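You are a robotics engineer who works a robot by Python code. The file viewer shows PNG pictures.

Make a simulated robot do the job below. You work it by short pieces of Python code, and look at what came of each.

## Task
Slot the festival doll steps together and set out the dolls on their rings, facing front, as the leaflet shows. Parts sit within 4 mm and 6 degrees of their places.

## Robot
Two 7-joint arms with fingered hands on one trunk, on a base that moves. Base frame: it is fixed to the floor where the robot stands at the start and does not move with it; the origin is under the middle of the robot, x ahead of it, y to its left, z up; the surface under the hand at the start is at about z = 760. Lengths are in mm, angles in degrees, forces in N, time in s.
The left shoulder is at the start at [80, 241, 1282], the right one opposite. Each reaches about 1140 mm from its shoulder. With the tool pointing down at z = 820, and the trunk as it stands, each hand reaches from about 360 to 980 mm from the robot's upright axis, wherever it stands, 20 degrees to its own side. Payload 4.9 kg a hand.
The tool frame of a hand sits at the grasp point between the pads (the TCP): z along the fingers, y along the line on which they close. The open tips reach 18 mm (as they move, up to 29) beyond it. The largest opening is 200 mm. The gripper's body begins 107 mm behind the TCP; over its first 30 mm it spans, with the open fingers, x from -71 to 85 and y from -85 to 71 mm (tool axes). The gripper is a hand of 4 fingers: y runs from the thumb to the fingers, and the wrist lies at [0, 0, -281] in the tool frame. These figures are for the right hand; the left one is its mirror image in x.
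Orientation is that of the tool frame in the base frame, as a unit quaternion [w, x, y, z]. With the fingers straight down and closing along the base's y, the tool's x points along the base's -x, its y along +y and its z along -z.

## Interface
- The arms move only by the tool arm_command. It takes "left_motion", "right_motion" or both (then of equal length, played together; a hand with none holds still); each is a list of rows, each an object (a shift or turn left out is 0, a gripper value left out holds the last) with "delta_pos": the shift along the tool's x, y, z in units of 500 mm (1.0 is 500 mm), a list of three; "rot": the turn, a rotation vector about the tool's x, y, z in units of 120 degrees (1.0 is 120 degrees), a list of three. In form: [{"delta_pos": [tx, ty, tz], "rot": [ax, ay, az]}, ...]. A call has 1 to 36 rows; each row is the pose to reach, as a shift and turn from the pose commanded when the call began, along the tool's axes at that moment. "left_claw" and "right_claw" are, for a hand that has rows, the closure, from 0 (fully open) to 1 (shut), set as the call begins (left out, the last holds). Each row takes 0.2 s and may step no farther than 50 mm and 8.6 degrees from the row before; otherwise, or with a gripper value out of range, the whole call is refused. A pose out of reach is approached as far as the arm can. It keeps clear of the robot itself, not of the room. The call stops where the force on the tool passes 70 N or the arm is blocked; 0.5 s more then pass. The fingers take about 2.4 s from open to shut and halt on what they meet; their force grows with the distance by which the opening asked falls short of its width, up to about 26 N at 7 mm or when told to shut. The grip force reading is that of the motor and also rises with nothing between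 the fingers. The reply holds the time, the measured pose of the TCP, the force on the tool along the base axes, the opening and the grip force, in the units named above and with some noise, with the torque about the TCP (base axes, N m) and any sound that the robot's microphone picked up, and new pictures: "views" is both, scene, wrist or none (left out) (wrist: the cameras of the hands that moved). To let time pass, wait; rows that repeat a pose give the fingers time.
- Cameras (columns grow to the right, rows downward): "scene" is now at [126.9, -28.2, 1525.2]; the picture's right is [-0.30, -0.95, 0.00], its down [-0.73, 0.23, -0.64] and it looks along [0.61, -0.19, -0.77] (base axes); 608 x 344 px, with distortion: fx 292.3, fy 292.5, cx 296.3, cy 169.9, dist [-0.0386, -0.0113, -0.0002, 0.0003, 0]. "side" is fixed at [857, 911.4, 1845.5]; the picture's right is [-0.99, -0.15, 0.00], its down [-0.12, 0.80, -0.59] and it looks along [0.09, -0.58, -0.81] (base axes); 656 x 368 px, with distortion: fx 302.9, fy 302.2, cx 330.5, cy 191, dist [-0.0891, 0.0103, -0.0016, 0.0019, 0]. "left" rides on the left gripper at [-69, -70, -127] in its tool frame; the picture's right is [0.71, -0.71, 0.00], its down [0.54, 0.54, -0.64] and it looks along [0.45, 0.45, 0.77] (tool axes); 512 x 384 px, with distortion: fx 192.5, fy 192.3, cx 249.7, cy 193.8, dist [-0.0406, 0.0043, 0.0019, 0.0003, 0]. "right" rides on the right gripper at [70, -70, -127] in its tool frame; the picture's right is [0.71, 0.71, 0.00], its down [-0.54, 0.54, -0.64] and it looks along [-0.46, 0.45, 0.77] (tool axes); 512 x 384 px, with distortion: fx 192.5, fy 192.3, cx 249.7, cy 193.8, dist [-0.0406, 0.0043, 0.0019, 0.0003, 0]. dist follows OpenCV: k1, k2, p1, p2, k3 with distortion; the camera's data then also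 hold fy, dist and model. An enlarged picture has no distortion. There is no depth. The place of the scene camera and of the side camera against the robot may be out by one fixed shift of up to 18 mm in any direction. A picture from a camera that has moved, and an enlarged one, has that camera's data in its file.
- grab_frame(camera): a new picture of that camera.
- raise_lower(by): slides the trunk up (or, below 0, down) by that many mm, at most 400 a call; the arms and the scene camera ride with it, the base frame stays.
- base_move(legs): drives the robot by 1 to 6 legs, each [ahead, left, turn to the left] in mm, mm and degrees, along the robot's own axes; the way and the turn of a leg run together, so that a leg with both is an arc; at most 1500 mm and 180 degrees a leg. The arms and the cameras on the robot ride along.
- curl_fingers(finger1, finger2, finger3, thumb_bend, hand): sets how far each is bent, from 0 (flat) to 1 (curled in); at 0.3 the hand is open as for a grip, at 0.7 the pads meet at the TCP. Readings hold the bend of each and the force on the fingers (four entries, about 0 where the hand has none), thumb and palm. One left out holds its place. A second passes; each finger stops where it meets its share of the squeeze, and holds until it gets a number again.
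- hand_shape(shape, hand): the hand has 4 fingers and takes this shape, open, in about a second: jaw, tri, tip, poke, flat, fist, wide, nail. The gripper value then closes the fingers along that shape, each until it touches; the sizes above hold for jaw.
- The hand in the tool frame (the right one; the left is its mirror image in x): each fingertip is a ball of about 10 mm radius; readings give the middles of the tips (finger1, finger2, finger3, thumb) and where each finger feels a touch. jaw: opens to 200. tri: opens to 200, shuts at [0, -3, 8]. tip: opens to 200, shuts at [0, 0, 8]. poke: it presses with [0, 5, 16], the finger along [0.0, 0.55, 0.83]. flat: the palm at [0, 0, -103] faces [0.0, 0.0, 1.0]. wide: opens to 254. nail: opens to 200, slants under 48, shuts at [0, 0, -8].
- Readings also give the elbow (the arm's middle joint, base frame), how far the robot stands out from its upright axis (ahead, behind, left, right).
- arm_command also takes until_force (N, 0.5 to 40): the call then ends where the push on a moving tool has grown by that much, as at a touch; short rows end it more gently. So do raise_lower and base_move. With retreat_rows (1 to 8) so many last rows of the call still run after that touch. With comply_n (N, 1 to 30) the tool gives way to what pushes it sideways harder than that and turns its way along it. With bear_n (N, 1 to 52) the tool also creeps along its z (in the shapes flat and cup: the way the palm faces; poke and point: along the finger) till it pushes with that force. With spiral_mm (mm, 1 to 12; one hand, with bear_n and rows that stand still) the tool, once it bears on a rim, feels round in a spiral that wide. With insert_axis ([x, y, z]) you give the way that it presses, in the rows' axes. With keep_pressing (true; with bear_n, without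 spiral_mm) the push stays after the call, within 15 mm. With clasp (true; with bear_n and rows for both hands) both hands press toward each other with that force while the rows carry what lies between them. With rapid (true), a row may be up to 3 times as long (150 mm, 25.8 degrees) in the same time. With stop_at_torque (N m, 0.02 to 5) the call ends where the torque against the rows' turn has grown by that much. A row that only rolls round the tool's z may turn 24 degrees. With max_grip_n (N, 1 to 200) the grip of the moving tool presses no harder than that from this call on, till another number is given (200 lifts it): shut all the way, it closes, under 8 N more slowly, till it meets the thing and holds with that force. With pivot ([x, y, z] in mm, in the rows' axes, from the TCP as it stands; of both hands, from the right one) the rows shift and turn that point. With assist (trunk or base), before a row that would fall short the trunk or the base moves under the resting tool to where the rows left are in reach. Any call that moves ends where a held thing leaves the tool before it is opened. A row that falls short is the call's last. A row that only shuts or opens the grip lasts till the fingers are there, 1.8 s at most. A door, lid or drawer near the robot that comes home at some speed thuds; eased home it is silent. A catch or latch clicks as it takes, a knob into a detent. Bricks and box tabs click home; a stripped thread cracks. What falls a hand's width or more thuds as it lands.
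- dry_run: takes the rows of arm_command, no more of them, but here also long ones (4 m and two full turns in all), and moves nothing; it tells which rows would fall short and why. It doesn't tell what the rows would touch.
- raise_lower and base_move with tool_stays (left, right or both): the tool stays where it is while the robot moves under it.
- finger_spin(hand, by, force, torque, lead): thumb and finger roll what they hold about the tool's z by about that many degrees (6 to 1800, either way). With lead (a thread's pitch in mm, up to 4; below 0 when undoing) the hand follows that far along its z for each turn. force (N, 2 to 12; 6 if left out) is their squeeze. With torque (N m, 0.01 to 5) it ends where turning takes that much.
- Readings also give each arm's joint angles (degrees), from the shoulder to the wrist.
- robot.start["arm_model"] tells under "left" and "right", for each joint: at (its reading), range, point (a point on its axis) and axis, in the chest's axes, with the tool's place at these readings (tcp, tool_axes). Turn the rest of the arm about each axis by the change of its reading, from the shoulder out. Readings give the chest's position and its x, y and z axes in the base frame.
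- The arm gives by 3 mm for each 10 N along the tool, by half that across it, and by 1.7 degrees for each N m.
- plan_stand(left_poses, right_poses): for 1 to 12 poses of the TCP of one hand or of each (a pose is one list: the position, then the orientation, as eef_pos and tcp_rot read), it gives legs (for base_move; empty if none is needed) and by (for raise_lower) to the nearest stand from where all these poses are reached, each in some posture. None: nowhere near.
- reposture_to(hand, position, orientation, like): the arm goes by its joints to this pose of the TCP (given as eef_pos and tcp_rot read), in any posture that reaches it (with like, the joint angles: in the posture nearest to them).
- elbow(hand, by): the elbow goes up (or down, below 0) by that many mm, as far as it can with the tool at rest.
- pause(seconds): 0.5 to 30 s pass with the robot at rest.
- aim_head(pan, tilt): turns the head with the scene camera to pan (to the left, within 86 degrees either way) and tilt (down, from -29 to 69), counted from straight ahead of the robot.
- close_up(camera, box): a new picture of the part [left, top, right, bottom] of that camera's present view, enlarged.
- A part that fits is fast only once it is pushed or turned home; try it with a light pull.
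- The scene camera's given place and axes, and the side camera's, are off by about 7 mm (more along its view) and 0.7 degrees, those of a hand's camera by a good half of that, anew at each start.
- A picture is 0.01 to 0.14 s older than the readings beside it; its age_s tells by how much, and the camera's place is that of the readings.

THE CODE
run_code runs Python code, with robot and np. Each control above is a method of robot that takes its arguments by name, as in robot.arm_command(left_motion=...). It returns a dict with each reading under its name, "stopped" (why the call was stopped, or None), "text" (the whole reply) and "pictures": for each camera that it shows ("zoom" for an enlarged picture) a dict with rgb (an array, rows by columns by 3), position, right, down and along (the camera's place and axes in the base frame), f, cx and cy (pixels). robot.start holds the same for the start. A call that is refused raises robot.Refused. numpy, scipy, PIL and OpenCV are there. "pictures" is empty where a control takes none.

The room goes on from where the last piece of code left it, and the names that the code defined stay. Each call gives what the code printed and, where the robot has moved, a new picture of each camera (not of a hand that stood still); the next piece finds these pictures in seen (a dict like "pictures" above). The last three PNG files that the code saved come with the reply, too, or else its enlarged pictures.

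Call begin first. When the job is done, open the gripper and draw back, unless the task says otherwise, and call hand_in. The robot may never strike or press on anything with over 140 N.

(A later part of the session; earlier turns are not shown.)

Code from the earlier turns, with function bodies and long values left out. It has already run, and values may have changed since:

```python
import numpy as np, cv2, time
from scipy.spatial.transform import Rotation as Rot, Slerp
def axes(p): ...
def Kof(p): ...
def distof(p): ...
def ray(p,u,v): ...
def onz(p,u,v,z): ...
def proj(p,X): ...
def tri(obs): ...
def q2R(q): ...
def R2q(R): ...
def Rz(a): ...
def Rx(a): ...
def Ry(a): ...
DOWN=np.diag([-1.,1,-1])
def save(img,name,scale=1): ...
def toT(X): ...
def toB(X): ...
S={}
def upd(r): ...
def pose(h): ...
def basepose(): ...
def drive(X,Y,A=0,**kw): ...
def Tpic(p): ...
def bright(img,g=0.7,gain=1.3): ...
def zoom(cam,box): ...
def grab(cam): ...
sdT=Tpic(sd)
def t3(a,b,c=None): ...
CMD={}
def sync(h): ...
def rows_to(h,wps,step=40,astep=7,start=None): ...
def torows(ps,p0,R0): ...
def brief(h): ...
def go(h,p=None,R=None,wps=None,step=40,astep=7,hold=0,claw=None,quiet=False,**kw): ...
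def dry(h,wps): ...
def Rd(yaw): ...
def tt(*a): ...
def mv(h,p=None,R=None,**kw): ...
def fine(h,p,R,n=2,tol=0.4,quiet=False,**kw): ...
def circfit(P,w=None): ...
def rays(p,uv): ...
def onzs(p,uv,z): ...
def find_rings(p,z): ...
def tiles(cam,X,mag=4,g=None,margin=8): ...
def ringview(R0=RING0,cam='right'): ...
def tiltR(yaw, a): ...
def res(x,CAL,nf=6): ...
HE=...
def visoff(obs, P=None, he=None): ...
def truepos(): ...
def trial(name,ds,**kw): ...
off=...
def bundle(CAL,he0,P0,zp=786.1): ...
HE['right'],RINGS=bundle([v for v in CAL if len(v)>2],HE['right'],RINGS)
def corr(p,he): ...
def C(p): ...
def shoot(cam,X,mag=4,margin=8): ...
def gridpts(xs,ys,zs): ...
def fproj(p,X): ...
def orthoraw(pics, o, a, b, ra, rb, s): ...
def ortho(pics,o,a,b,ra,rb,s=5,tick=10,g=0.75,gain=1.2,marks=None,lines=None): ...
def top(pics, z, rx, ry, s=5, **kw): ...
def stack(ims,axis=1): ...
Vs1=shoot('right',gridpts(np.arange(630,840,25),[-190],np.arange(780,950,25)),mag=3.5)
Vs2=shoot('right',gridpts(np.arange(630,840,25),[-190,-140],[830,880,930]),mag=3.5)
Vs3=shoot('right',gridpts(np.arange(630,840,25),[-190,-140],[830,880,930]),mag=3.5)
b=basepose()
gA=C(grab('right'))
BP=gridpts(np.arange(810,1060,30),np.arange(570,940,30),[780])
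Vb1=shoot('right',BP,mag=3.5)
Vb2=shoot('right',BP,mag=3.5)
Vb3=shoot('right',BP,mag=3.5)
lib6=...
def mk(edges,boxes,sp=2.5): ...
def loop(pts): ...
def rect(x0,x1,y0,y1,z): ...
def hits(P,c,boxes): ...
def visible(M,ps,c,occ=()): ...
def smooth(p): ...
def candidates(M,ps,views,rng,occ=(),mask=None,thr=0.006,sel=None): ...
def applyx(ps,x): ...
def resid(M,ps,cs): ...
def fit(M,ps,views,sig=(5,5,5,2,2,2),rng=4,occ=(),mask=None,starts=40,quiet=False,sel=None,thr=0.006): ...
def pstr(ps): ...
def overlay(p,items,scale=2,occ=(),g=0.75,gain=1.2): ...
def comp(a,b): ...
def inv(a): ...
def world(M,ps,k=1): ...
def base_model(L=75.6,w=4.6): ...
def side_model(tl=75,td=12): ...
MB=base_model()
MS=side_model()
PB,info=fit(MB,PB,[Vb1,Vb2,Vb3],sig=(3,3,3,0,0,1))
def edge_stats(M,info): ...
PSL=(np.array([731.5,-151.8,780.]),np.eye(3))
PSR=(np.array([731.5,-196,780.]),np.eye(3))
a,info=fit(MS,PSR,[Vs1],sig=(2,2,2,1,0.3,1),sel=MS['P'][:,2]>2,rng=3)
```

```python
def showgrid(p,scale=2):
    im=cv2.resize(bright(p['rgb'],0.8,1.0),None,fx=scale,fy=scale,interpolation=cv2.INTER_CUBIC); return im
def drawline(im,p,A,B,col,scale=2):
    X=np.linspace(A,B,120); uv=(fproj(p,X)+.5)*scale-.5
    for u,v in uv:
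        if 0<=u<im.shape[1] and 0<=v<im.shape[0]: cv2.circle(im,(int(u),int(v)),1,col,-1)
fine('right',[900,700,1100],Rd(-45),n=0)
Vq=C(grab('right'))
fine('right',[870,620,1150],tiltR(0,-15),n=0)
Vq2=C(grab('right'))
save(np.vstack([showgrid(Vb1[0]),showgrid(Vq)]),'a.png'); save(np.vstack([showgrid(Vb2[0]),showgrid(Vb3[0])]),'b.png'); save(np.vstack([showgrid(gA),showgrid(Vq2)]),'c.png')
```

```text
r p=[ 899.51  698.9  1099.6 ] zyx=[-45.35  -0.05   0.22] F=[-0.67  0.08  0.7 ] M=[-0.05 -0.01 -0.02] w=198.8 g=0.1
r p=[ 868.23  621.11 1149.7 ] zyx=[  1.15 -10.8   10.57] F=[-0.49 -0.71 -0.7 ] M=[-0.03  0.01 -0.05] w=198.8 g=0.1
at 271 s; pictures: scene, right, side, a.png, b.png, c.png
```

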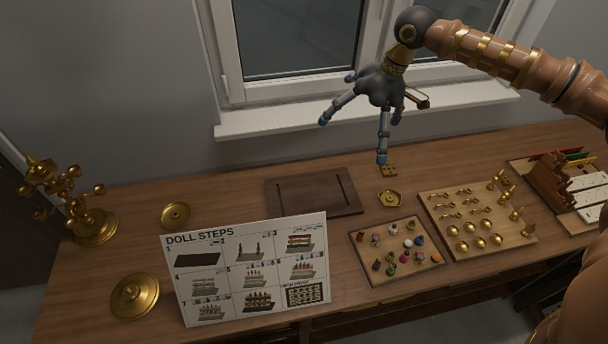

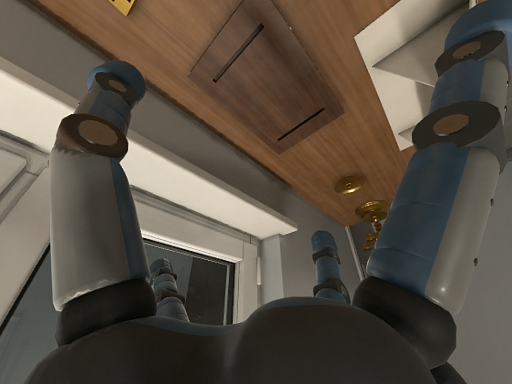

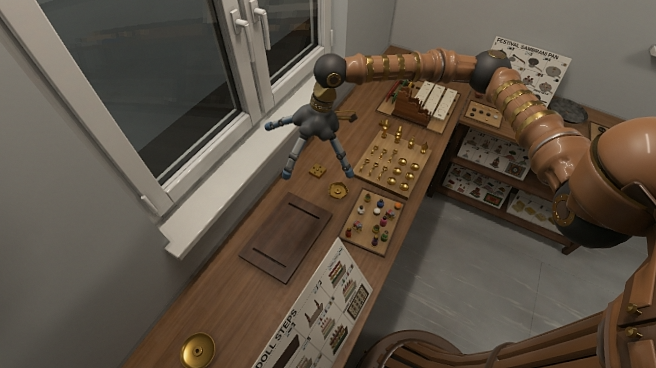

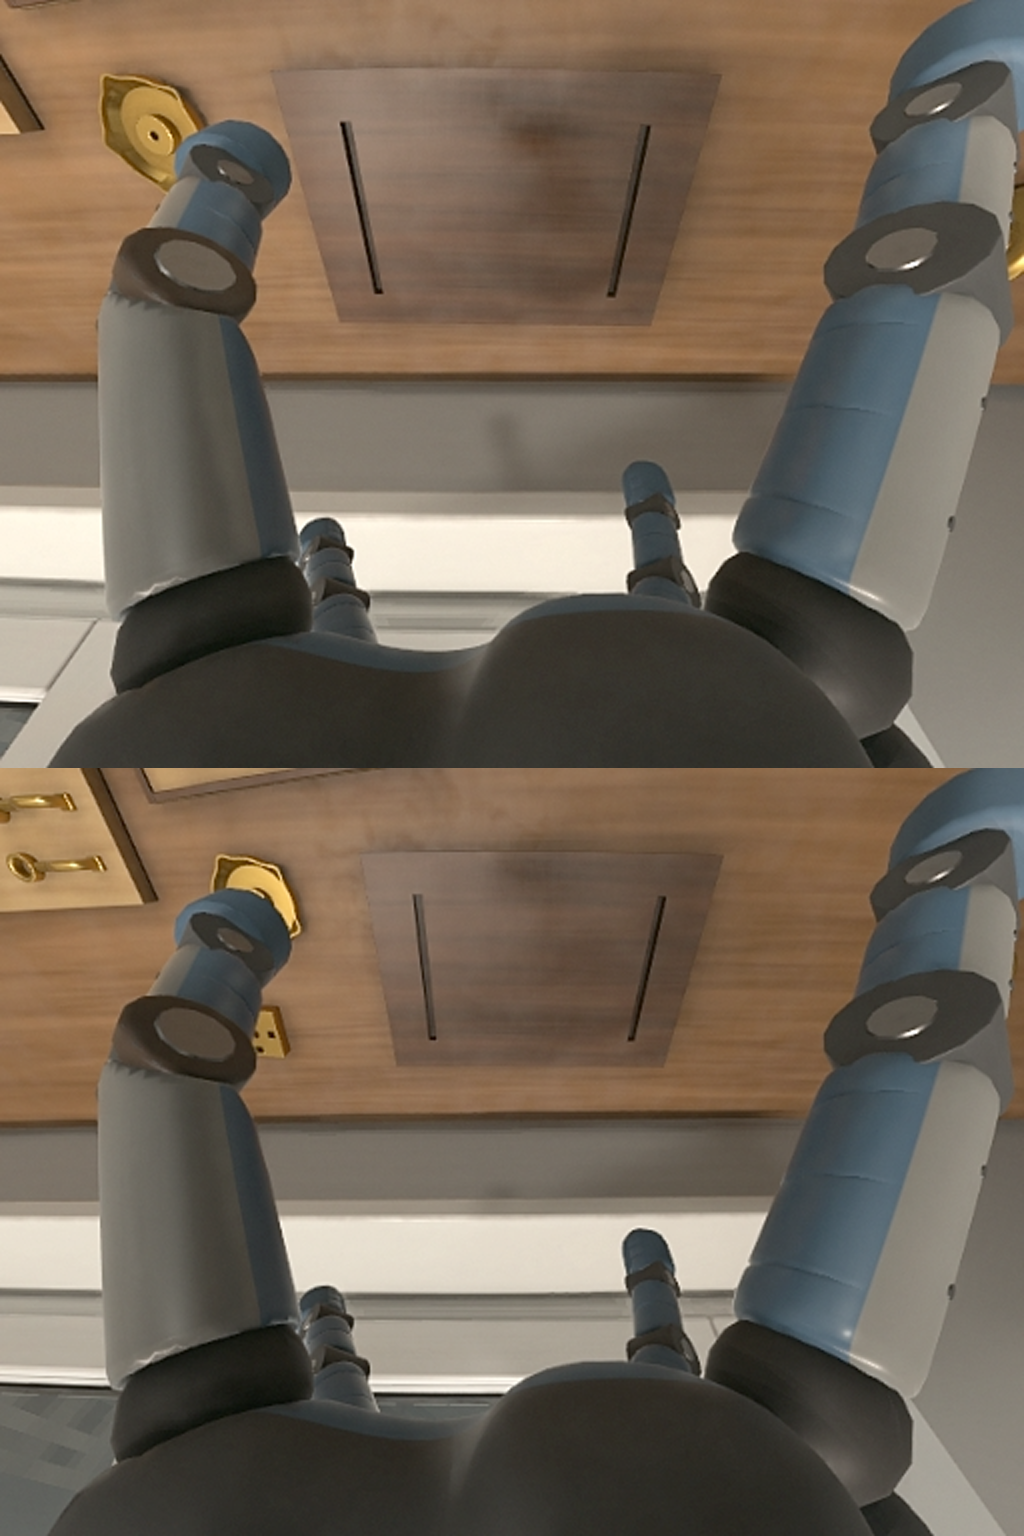

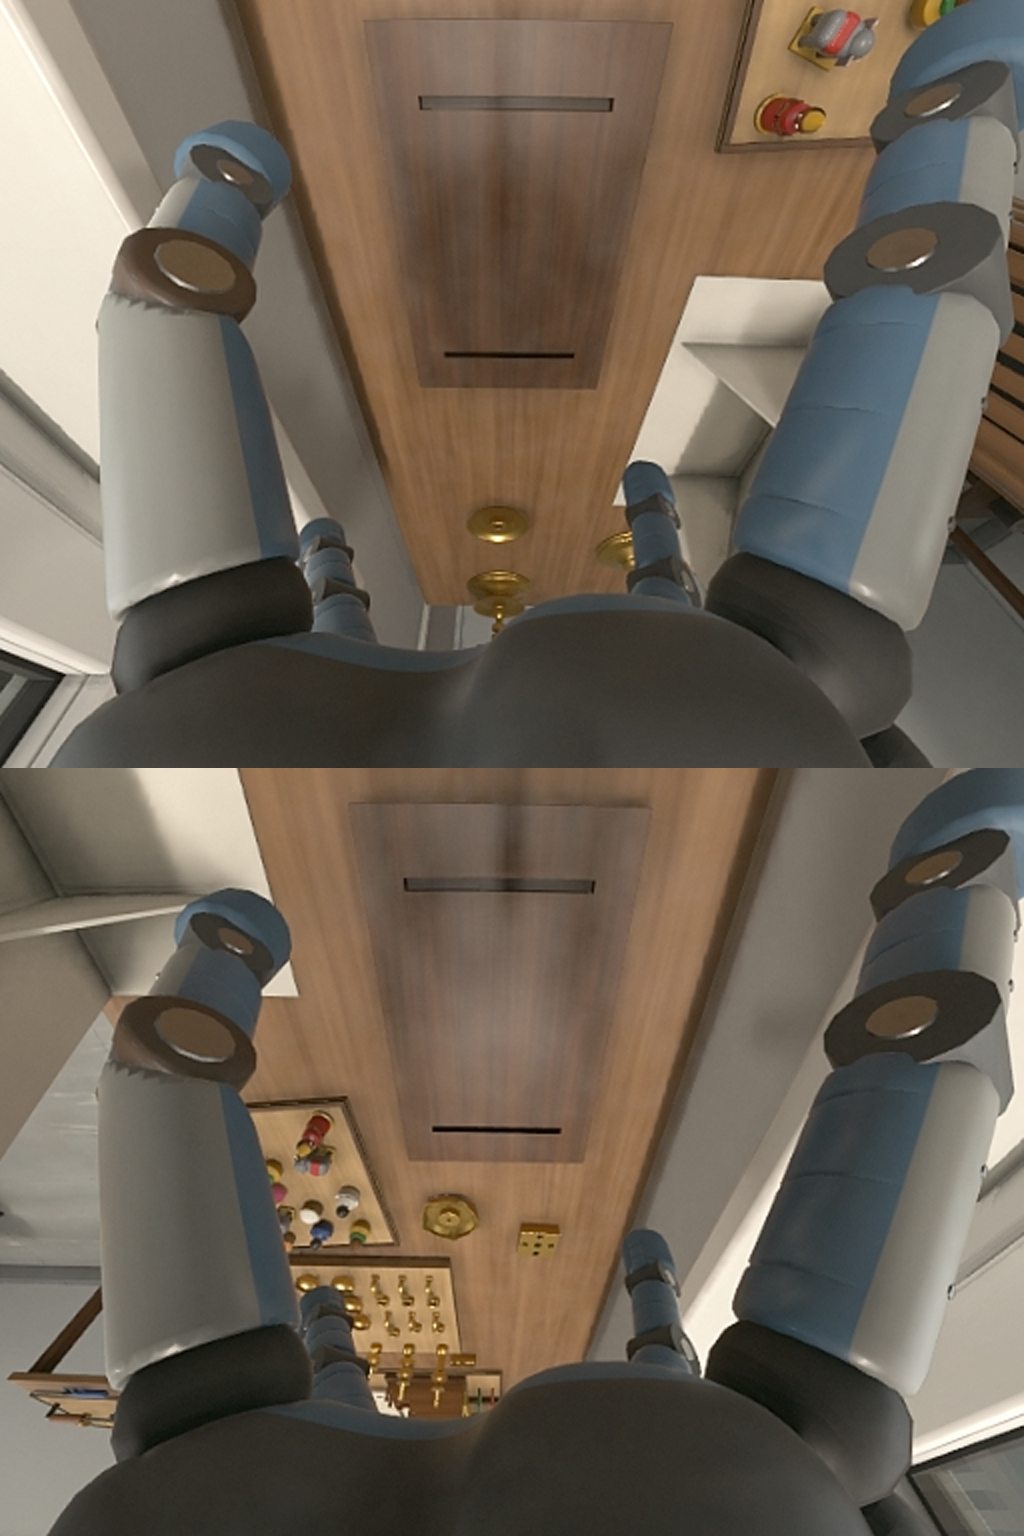

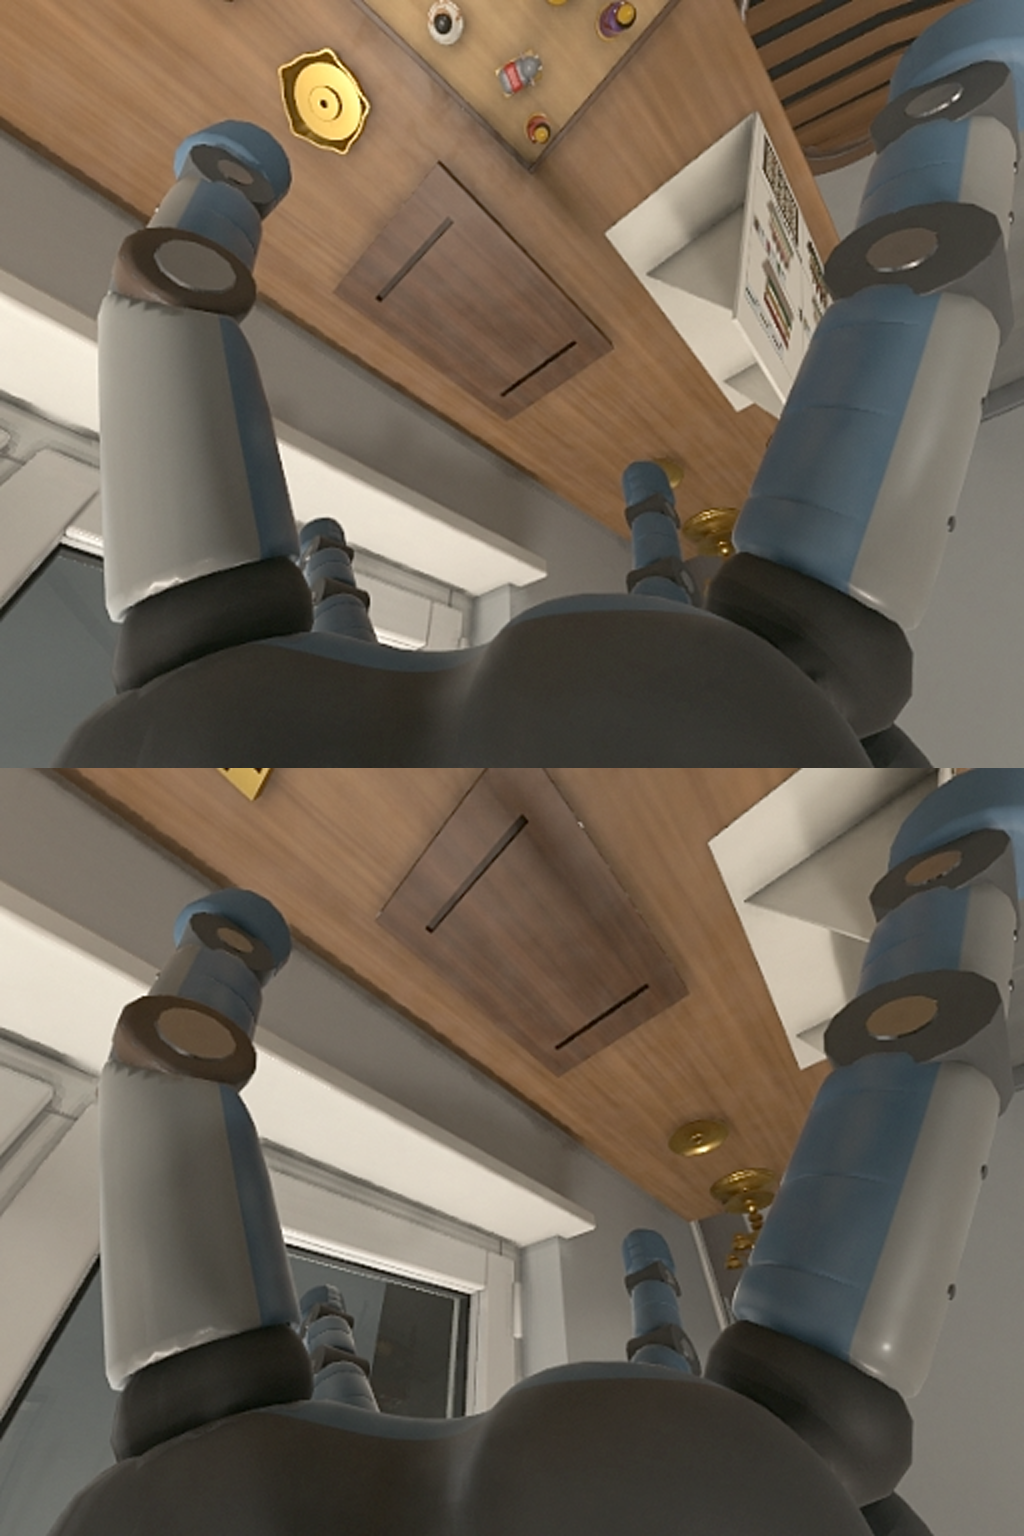

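```python
def lineXZ(obs):
    A=[];b=[]
    for p,u,v in obs:
        o,d=ray(p,u/2,v/2); n=np.array([d[2],-d[0]]); n/=np.linalg.norm(n); A.append(n); b.append(n@o[[0,2]])
    s=np.linalg.lstsq(np.array(A),np.array(b),rcond=None); return s[0],np.array(A)@s[0]-b
print('sill top',lineXZ([(Vb1[0],500,511),(Vq,500,1216-768),(Vb2[0],60,102),(gA,400,497),(Vq2,400,1131-768)]))
print('sill bot',lineXZ([(Vb1[0],500,490),(Vq,500,1197-768),(Vb2[0],90,98),(gA,400,483),(Vq2,400,1117-768)]))
print('table back',onz(Vb1[0],250,189,760))
print('leaf TR',tri([(gA,737/2,318/2),(sdT,339,237)]), 'foot',onz(gA,607/2,232/2,762),onz(gA,755/2,113/2,762))
fine('right',[740,560,1100],Rd(-45),n=0)
fine('right',[700,520,980],Rd(-45),n=1)
DP=gridpts(np.arange(570,790,30),np.arange(380,670,30),[790])
Vd1=shoot('right',DP,mag=4)
save(top(Vd1,768,(540,810),(350,690),3.4),'a.png'); save(showgrid(Vd1[0]),'b.png')
```

```text
sill top (array([1108.44,  955.3 ]), array([-0.89, -1.26, -2.95, -3.03,  8.11]))
sill bot (array([1113.22,  929.94]), array([-0.89, -6.32, -0.1 , -1.9 ,  9.2 ]))
table back [1112.78  738.61  760.  ]
leaf TR (array([ 674.71,  768.43, 1024.26]), [0.5, 0.5]) foot [714.48 767.57 762.  ] [526.8  775.03 762.  ]
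r p=[ 741.1  559.3 1099.2] zyx=[-45.     0.56   0.12] F=[-0.44  1.22  0.  ] M=[ 0.02 -0.    0.  ] w=198.8 g=0.0
r p=[699.83 520.66 980.8 ] zyx=[-45.35  -0.22  -0.05] F=[-0.74 -0.59 -0.5 ] M=[0.05 0.01 0.05] w=198.8 g=0.0
at 275 s; pictures: scene, right, side, a.png, b.png
```

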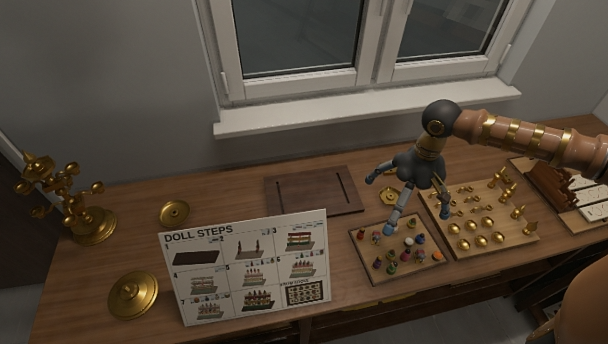

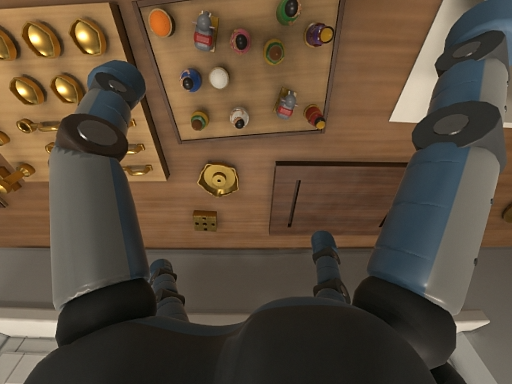

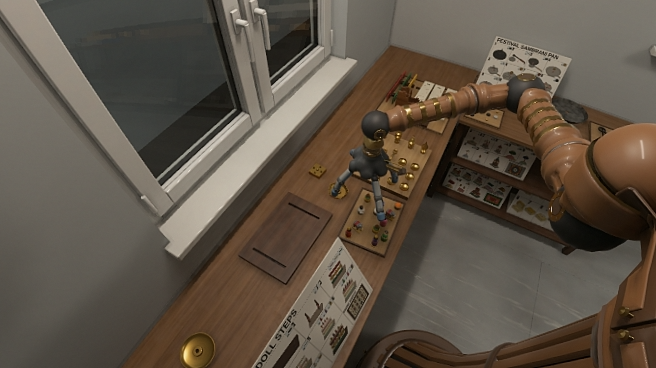

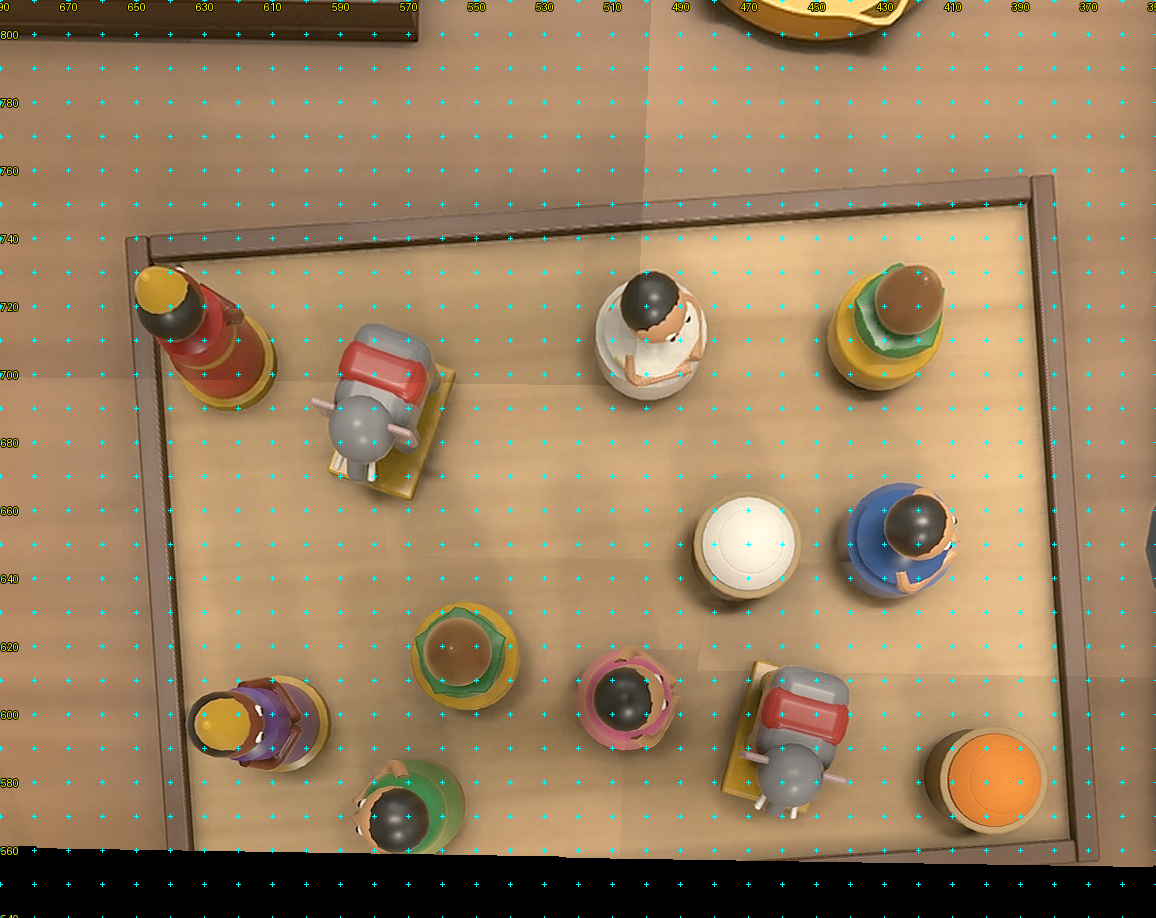

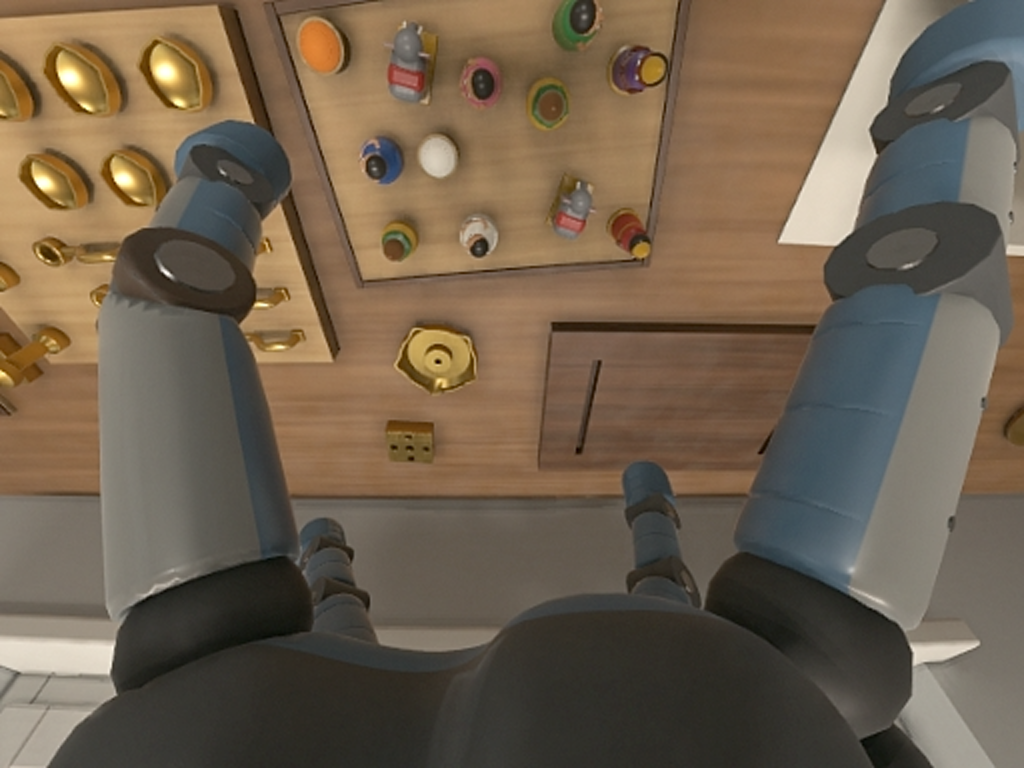

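```python
print('sill corner top',tri([(gA,546/2,575/2),(Vq2,595/2,(1226-768)/2),(Vd1[0],978/2,645/2)]))
print('sill corner bot',tri([(gA,546/2,563/2),(Vq2,595/2,(1214-768)/2),(Vd1[0],962/2,620/2)]))
print('sill/wall',tri([(gA,524/2,585/2),(Vq2,570/2,(1238-768)/2),(Vd1[0],917/2,665/2)]))
def travel():
    b=basepose(); p,R=pose('right')
    sync('right'); go('right',wps=[([p[0],p[1],max(p[2],1100)],R),([b[0]+620,b[1]-320,1130],Rd(0))],hold=1)
def to_kit():
    drive(110,400); drive(100,40); sync('right'); upd(robot.aim_head(pan=-25,tilt=52))
def to_board(Y=950):
    drive(130,450); drive(150,Y); sync('right'); upd(robot.aim_head(pan=-12,tilt=48))
travel(); to_kit()
fine('right',[690,-380,1020],Rd(0),n=1)
ob=ringview(RINGS); print(visoff(ob))
```

```text
sill corner top (array([1076.28, 1037.91,  983.43]), [1.0, 1.7, 0.7])
sill corner bot (array([1080.8 , 1047.85,  957.73]), [2.5, 2.1, 0.4])
sill/wall (array([1106.49, 1002.4 ,  998.57]), [12.3, 5.9, 16.8])
r p=[ 764.67  627.58 1131.9 ] zyx=[0.08 0.38 0.17] F=[ 0.87 -0.64  0.6 ] M=[-0.02 -0.05  0.02] w=198.8 g=0.0
base [114.87 391.07  -0.4 ] None
base [101.15  36.71  -0.3 ] None
r p=[ 690.46 -381.03 1020.1 ] zyx=[ 0.08 -0.15 -0.21] F=[ 0.29 -0.21 -0.2 ] M=[-0.   -0.02  0.01] w=198.8 g=0.1
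(array([ 0.59,  0.38, -0.43]), np.float64(0.06732650320237374))
at 288 s; pictures: scene, right, left, side, 556_zoom.png, 557_zoom.png, 558_zoom.png
```

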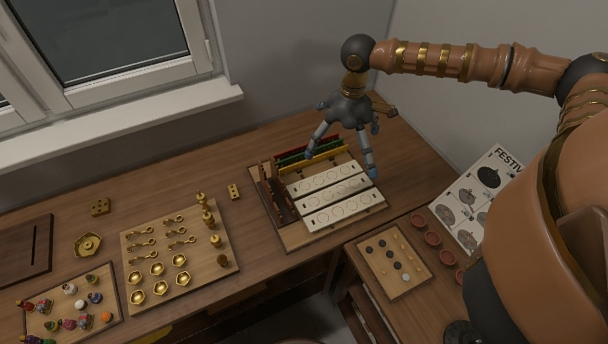

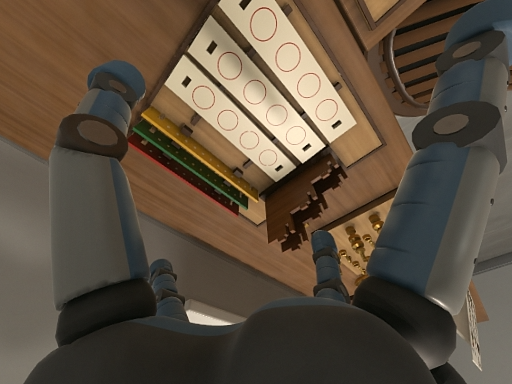

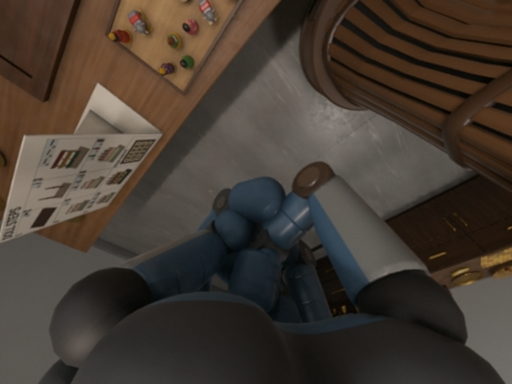

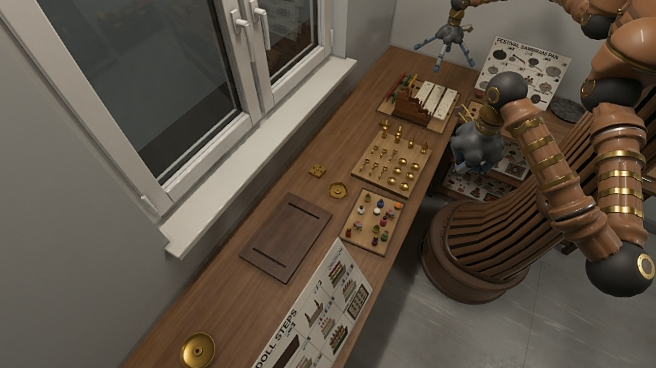

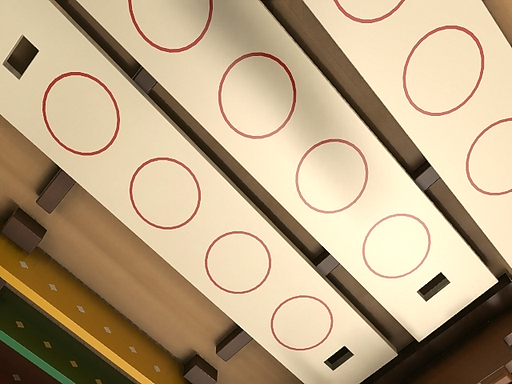

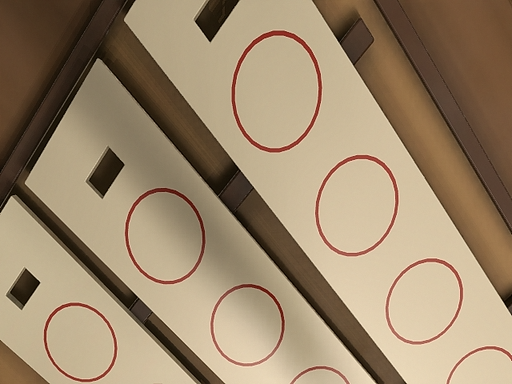

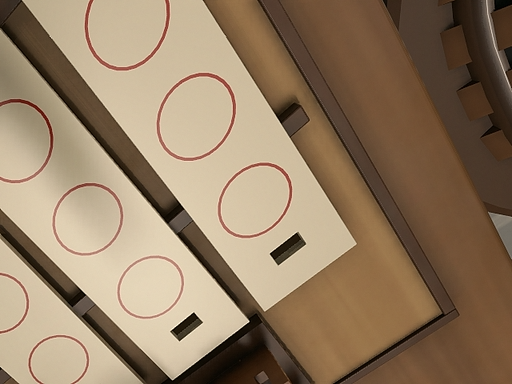

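```python
PSL=(np.array([731.3,-151.7,780.2]),Rz(-0.38)); PSR=(np.array([731.0,-196.0,780.2]),Rz(-0.33))
go('right',claw=0.91,hold=8,quiet=True)
fine('right',[748,-150.5,1000],Rd(-0.4),n=1)
fine('right',[748,-150.5,905],Rd(-0.4),n=2,step=15)
V=shoot('right',np.r_[world(MS,PSL,8),world(MS,PSR,8)],mag=3)
save(overlay(V[0],[(MS,PSL),(MS,PSR)],2),'a.png')
print(S['right_fingertips'])
sg=grab('scene'); uv=proj(sg,[748,-170,880])[0]
zs=zoom('scene',[uv[0]-50,uv[1]-28,uv[0]+50,uv[1]+28]); save(bright(zs['rgb']),'b.png',2)
```

```text
OFF by [ 0.99 -5.11  4.1 ]
3.0, -29.0]
right_elbow: [307.4, -640.9, 1343.4]
right joints allow a turn about the tool's z of: [210.0, -140.0]
trunk travel left (down, up): [-439.0, 401.0]
robot x, y, heading: [107.6, 0.0, -20.3]
stands out: [810.0, 300.0, 754.0, 604.0]
chest position: [111.6, 0.1, 1422.0]
chest axes: [[0.9374, -0.3482, -0.0031], [0.3482, 0.9374, -0.0009], [0.0032, -0.0003, 1.0]]
head pan, tilt: [-25.1, 52.0]
r p=[ 747.55 -150.18  998.8 ] zyx=[-0.51 -0.04 -0.23] F=[-0.09 -1.2  -0.4 ] M=[-0.01 -0.    0.01] w=16.3 g=0.0
r p=[ 749.92 -150.27  904.8 ] zyx=[ 0.08  0.   -0.  ] F=[-0.44 -0.26 -0.5 ] M=[ 0.02  0.02 -0.01] w=16.3 g=0.1
[[145.3, -0.1, -13.7], [0.1, 19.3, 8.0], [-146.0, 0.1, -13.1], [0.6, -17.8, 7.2]]
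at 301 s; pictures: scene, right, side, a.png, b.png
```

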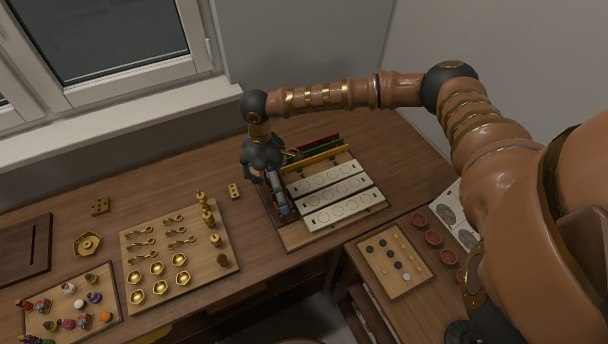

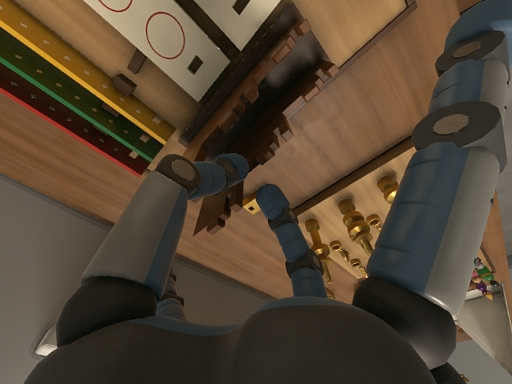

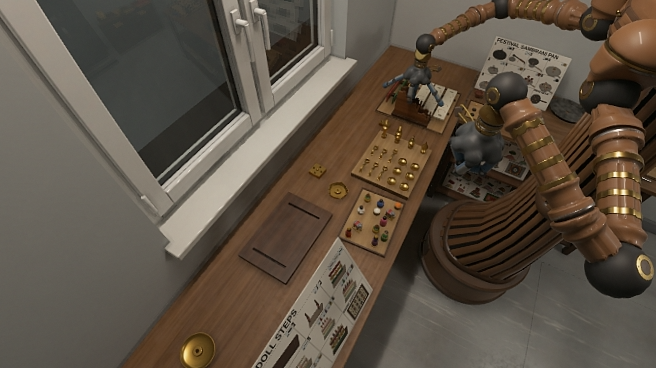

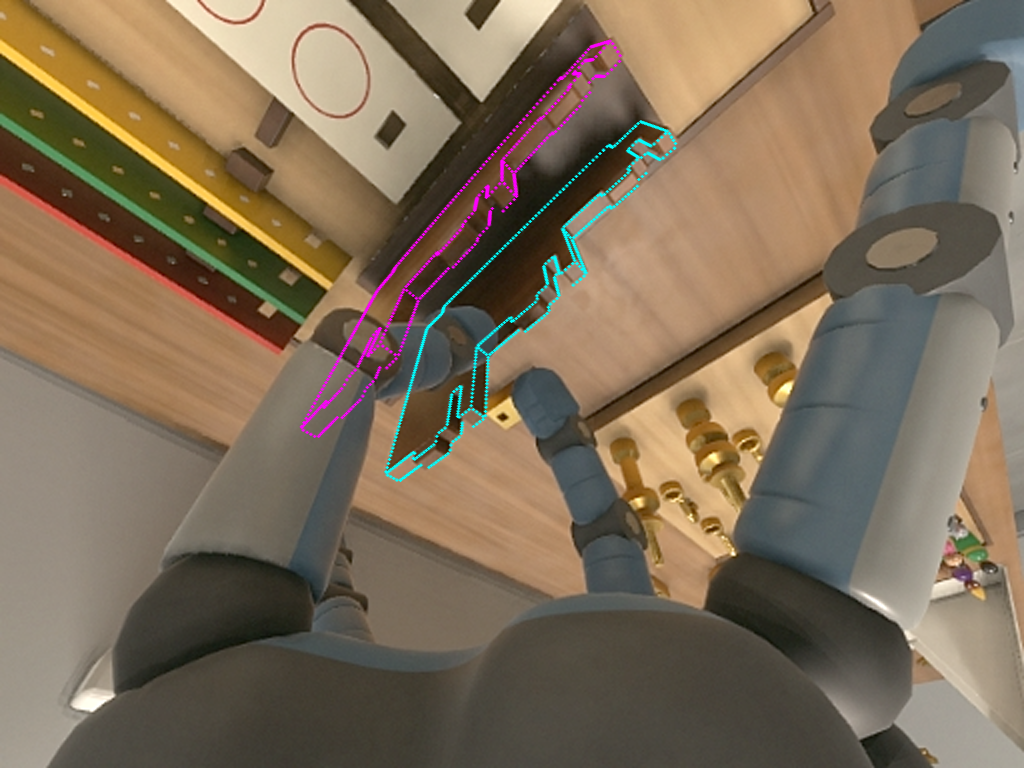

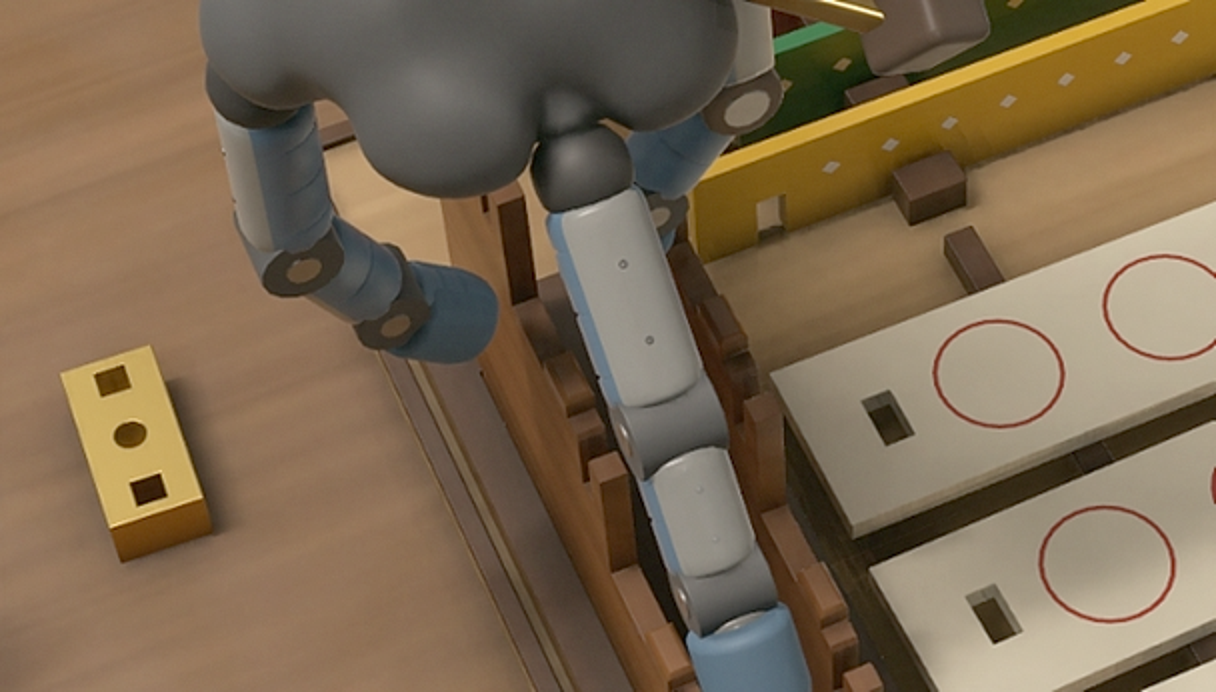

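```python
def feel(h='right'):
    print(brief(h),'tips',S[h+'_fingertips'],'ff',S[h+'_finger forces'],'touch',S.get(h+'_touch'))
mv('right',[746,-150.7,895],Rd(-0.4),step=5,until_force=3)
r=go('right',[746,-150.7,866],step=2,until_force=3)
upd(robot.pause(seconds=0.5)); feel()
```

```text
r p=[ 744.73 -152.38  894.8 ] zyx=[-0.39  0.13  0.09] F=[ 0.6   0.11 -0.9 ] M=[0.02 0.01 0.  ] w=16.3 g=0.0
r p=[ 744.76 -150.13  867.3 ] zyx=[-0.39  0.13  0.09] F=[0.19 0.07 0.3 ] M=[ 0.01  0.   -0.01] w=16.3 g=0.0
r p=[ 744.69 -149.94  867.3 ] zyx=[-0.39  0.13  0.09] F=[ 0.52  0.62 -0.4 ] M=[ 0.04  0.   -0.01] w=16.3 g=0.0 tips [[145.3, -0.1, -13.7], [0.1, 19.3, 8.0], [-146.0, 0.1, -13.1], [0.6, -17.8, 7.2]] ff [0.0, 0.1, 0.1, 0.0, 0.0, 0.0] touch [None, None, None, [-2.2, -20.9, 20.1]]
at 306 s; pictures: scene, right, side
```

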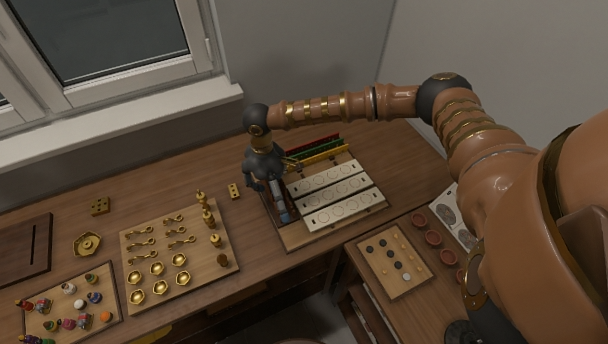

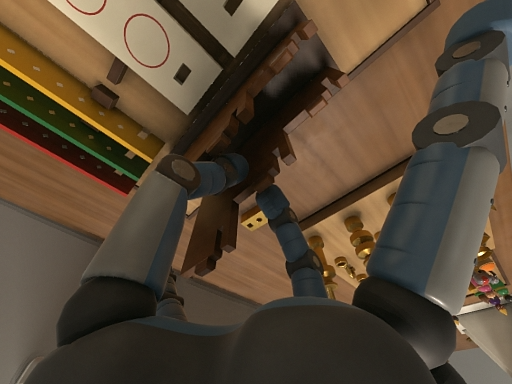

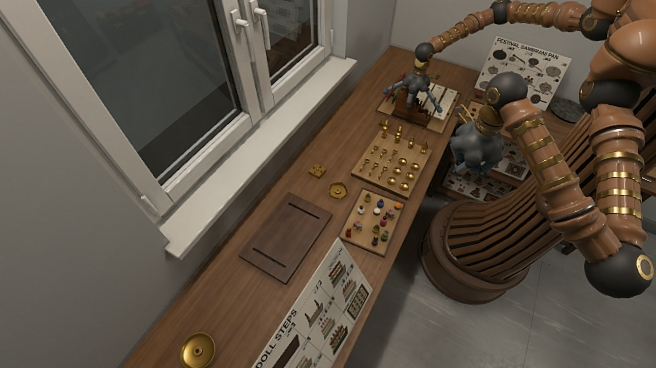

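```python
def upd(r):
    if 'time_s' in r:
        for h in ('left','right'): S.pop(h+'_touch',None)
    for k,v in r.items():
        if k not in ('pictures','text'): S[k]=v
    return r
go('right',CMD['right'][0]+[1.5,-1.0,-1.5],step=1,until_force=3)
r=go('right',claw=1.0,hold=3,max_grip_n=16); upd(robot.pause(seconds=0.5)); feel()
r=go('right',CMD['right'][0]+[0,0,6],step=1,until_force=10); upd(robot.pause(seconds=0.6)); feel()
```

```text
r p=[ 745.81 -152.41  866.5 ] zyx=[-0.39  0.13  0.09] F=[ 0.41  0.04 -0.4 ] M=[-0.03 -0.   -0.02] w=16.3 g=0.1
r p=[ 745.8  -152.09  866.1 ] zyx=[-0.39  0.11 -0.02] F=[-0.14 -0.79 -0.3 ] M=[-0.    0.01 -0.04] w=3.8 g=16.1
r p=[ 745.8  -152.09  866.1 ] zyx=[-0.39  0.11 -0.02] F=[0.5  0.08 0.  ] M=[-0.02 -0.03 -0.03] w=3.8 g=15.9 tips [[115.7, 1.0, 5.6], [0.2, 11.6, 7.7], [-115.8, -0.5, 6.8], [0.1, -9.9, 8.2]] ff [0.0, 14.1, 0.0, 0.1, 14.2, 0.0] touch [None, [0.1, 4.7, 8.0], None, [-0.3, -2.5, 7.8]]
r p=[ 746.64 -152.96  870.5 ] zyx=[-0.39  0.13  0.09] F=[-0.56 -0.21 -0.8 ] M=[ 0.03 -0.04  0.01] w=3.8 g=16.0
r p=[ 746.64 -152.96  870.5 ] zyx=[-0.39  0.13  0.09] F=[-0.44  0.05  0.3 ] M=[ 0.03 -0.02  0.03] w=3.8 g=15.4 tips [[115.7, 1.0, 5.6], [0.2, 11.6, 7.7], [-115.8, -0.5, 6.8], [0.1, -9.9, 8.2]] ff [0.0, 14.2, 0.0, 0.0, 14.2, 0.0] touch [None, [0.1, 5.0, 7.3], None, [0.6, -3.5, 8.1]]
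at 312 s; pictures: scene, right, side
```

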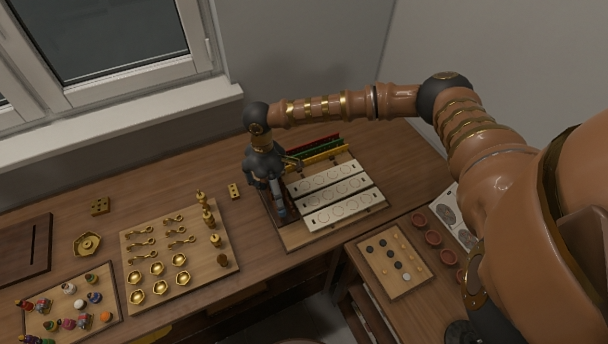

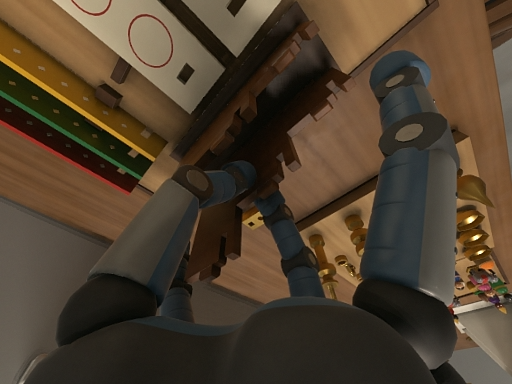

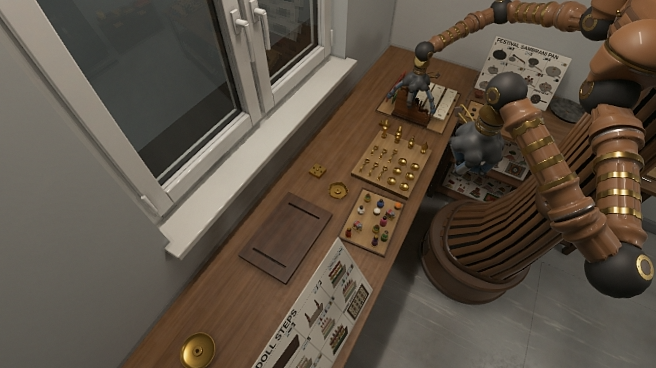

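```python
r=go('right',CMD['right'][0]+[0,0,25],step=3,until_force=6)
r=go('right',CMD['right'][0]+[0,4,170],step=15); upd(robot.pause(seconds=0.6)); feel()
CAMT=(np.array([69.85,-69.85,-126.8]),Rot.from_rotvec(np.radians(off.mean(0)[3:])).as_matrix())
print(CAMT[1].round(4))
def toolof(p):
    # tool pose implied by the (corrected) hand-camera picture
    he=HE['right']; camtrue=comp(CAMT,(he[:3],Rot.from_rotvec(np.radians(he[3:])).as_matrix()))
    return comp((np.array(p['position']),axes(p)),inv(camtrue))
GR=comp(inv((np.array([745.8,-151.9,866.1]),Rd(-0.4))),PSL)
g=C(grab('right')); ps=comp(toolof(g),GR)
V=shoot('right',world(MS,ps,3),mag=3)
ps2,info=fit(MS,ps,[V],sig=(2,1,2,2,3,2),rng=5)
GR2=comp(inv(toolof(g)),ps2); print(pstr(comp((np.zeros(3),DOWN),GR)),pstr(comp((np.zeros(3),DOWN),GR2)))
save(overlay(V[0],[(MS,ps2)],2),'a.png'); save(stack([overlay(t,[(MS,ps2)],1.3) for t in V[1:4]]),'b.png')
```

```text
r p=[ 745.49 -151.25  895.8 ] zyx=[-0.39  0.13  0.09] F=[ 0.5   0.08 -1.4 ] M=[ 0.   -0.01  0.02] w=4.2 g=16.8
r p=[ 744.73 -148.87 1064.  ] zyx=[-0.39  0.13  0.09] F=[-0.2   0.25 -1.4 ] M=[0.02 0.02 0.02] w=4.2 g=16.1
r p=[ 744.16 -148.75 1064.8 ] zyx=[-0.39  0.13  0.09] F=[-0.3   0.53 -0.9 ] M=[-0.   -0.02 -0.03] w=4.2 g=16.6 tips [[115.7, 1.0, 5.6], [0.2, 11.6, 7.7], [-115.8, -0.5, 6.8], [0.1, -9.9, 8.2]] ff [0.1, 14.1, 0.0, 0.0, 14.2, 0.1] touch [None, [1.1, 5.0, 7.7], None, [-0.1, -2.5, 8.4]]
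[[ 0.71 -0.54 -0.46]
 [ 0.71  0.54  0.45]
 [ 0.   -0.64  0.77]]
fit t=[ 729.01 -147.97  981.45] rxyz=[-1.15  1.16 -0.44] n 559 inl 0.89 sd [0.08 0.06 0.11 0.05 0.08 0.05]
t=[-14.5   0.1 -85.9] rxyz=[0.   0.   0.02] t=[-15.36  -0.12 -82.23] rxyz=[-1.13  1.05  0.11]
at 318 s; pictures: scene, right, side, a.png
```

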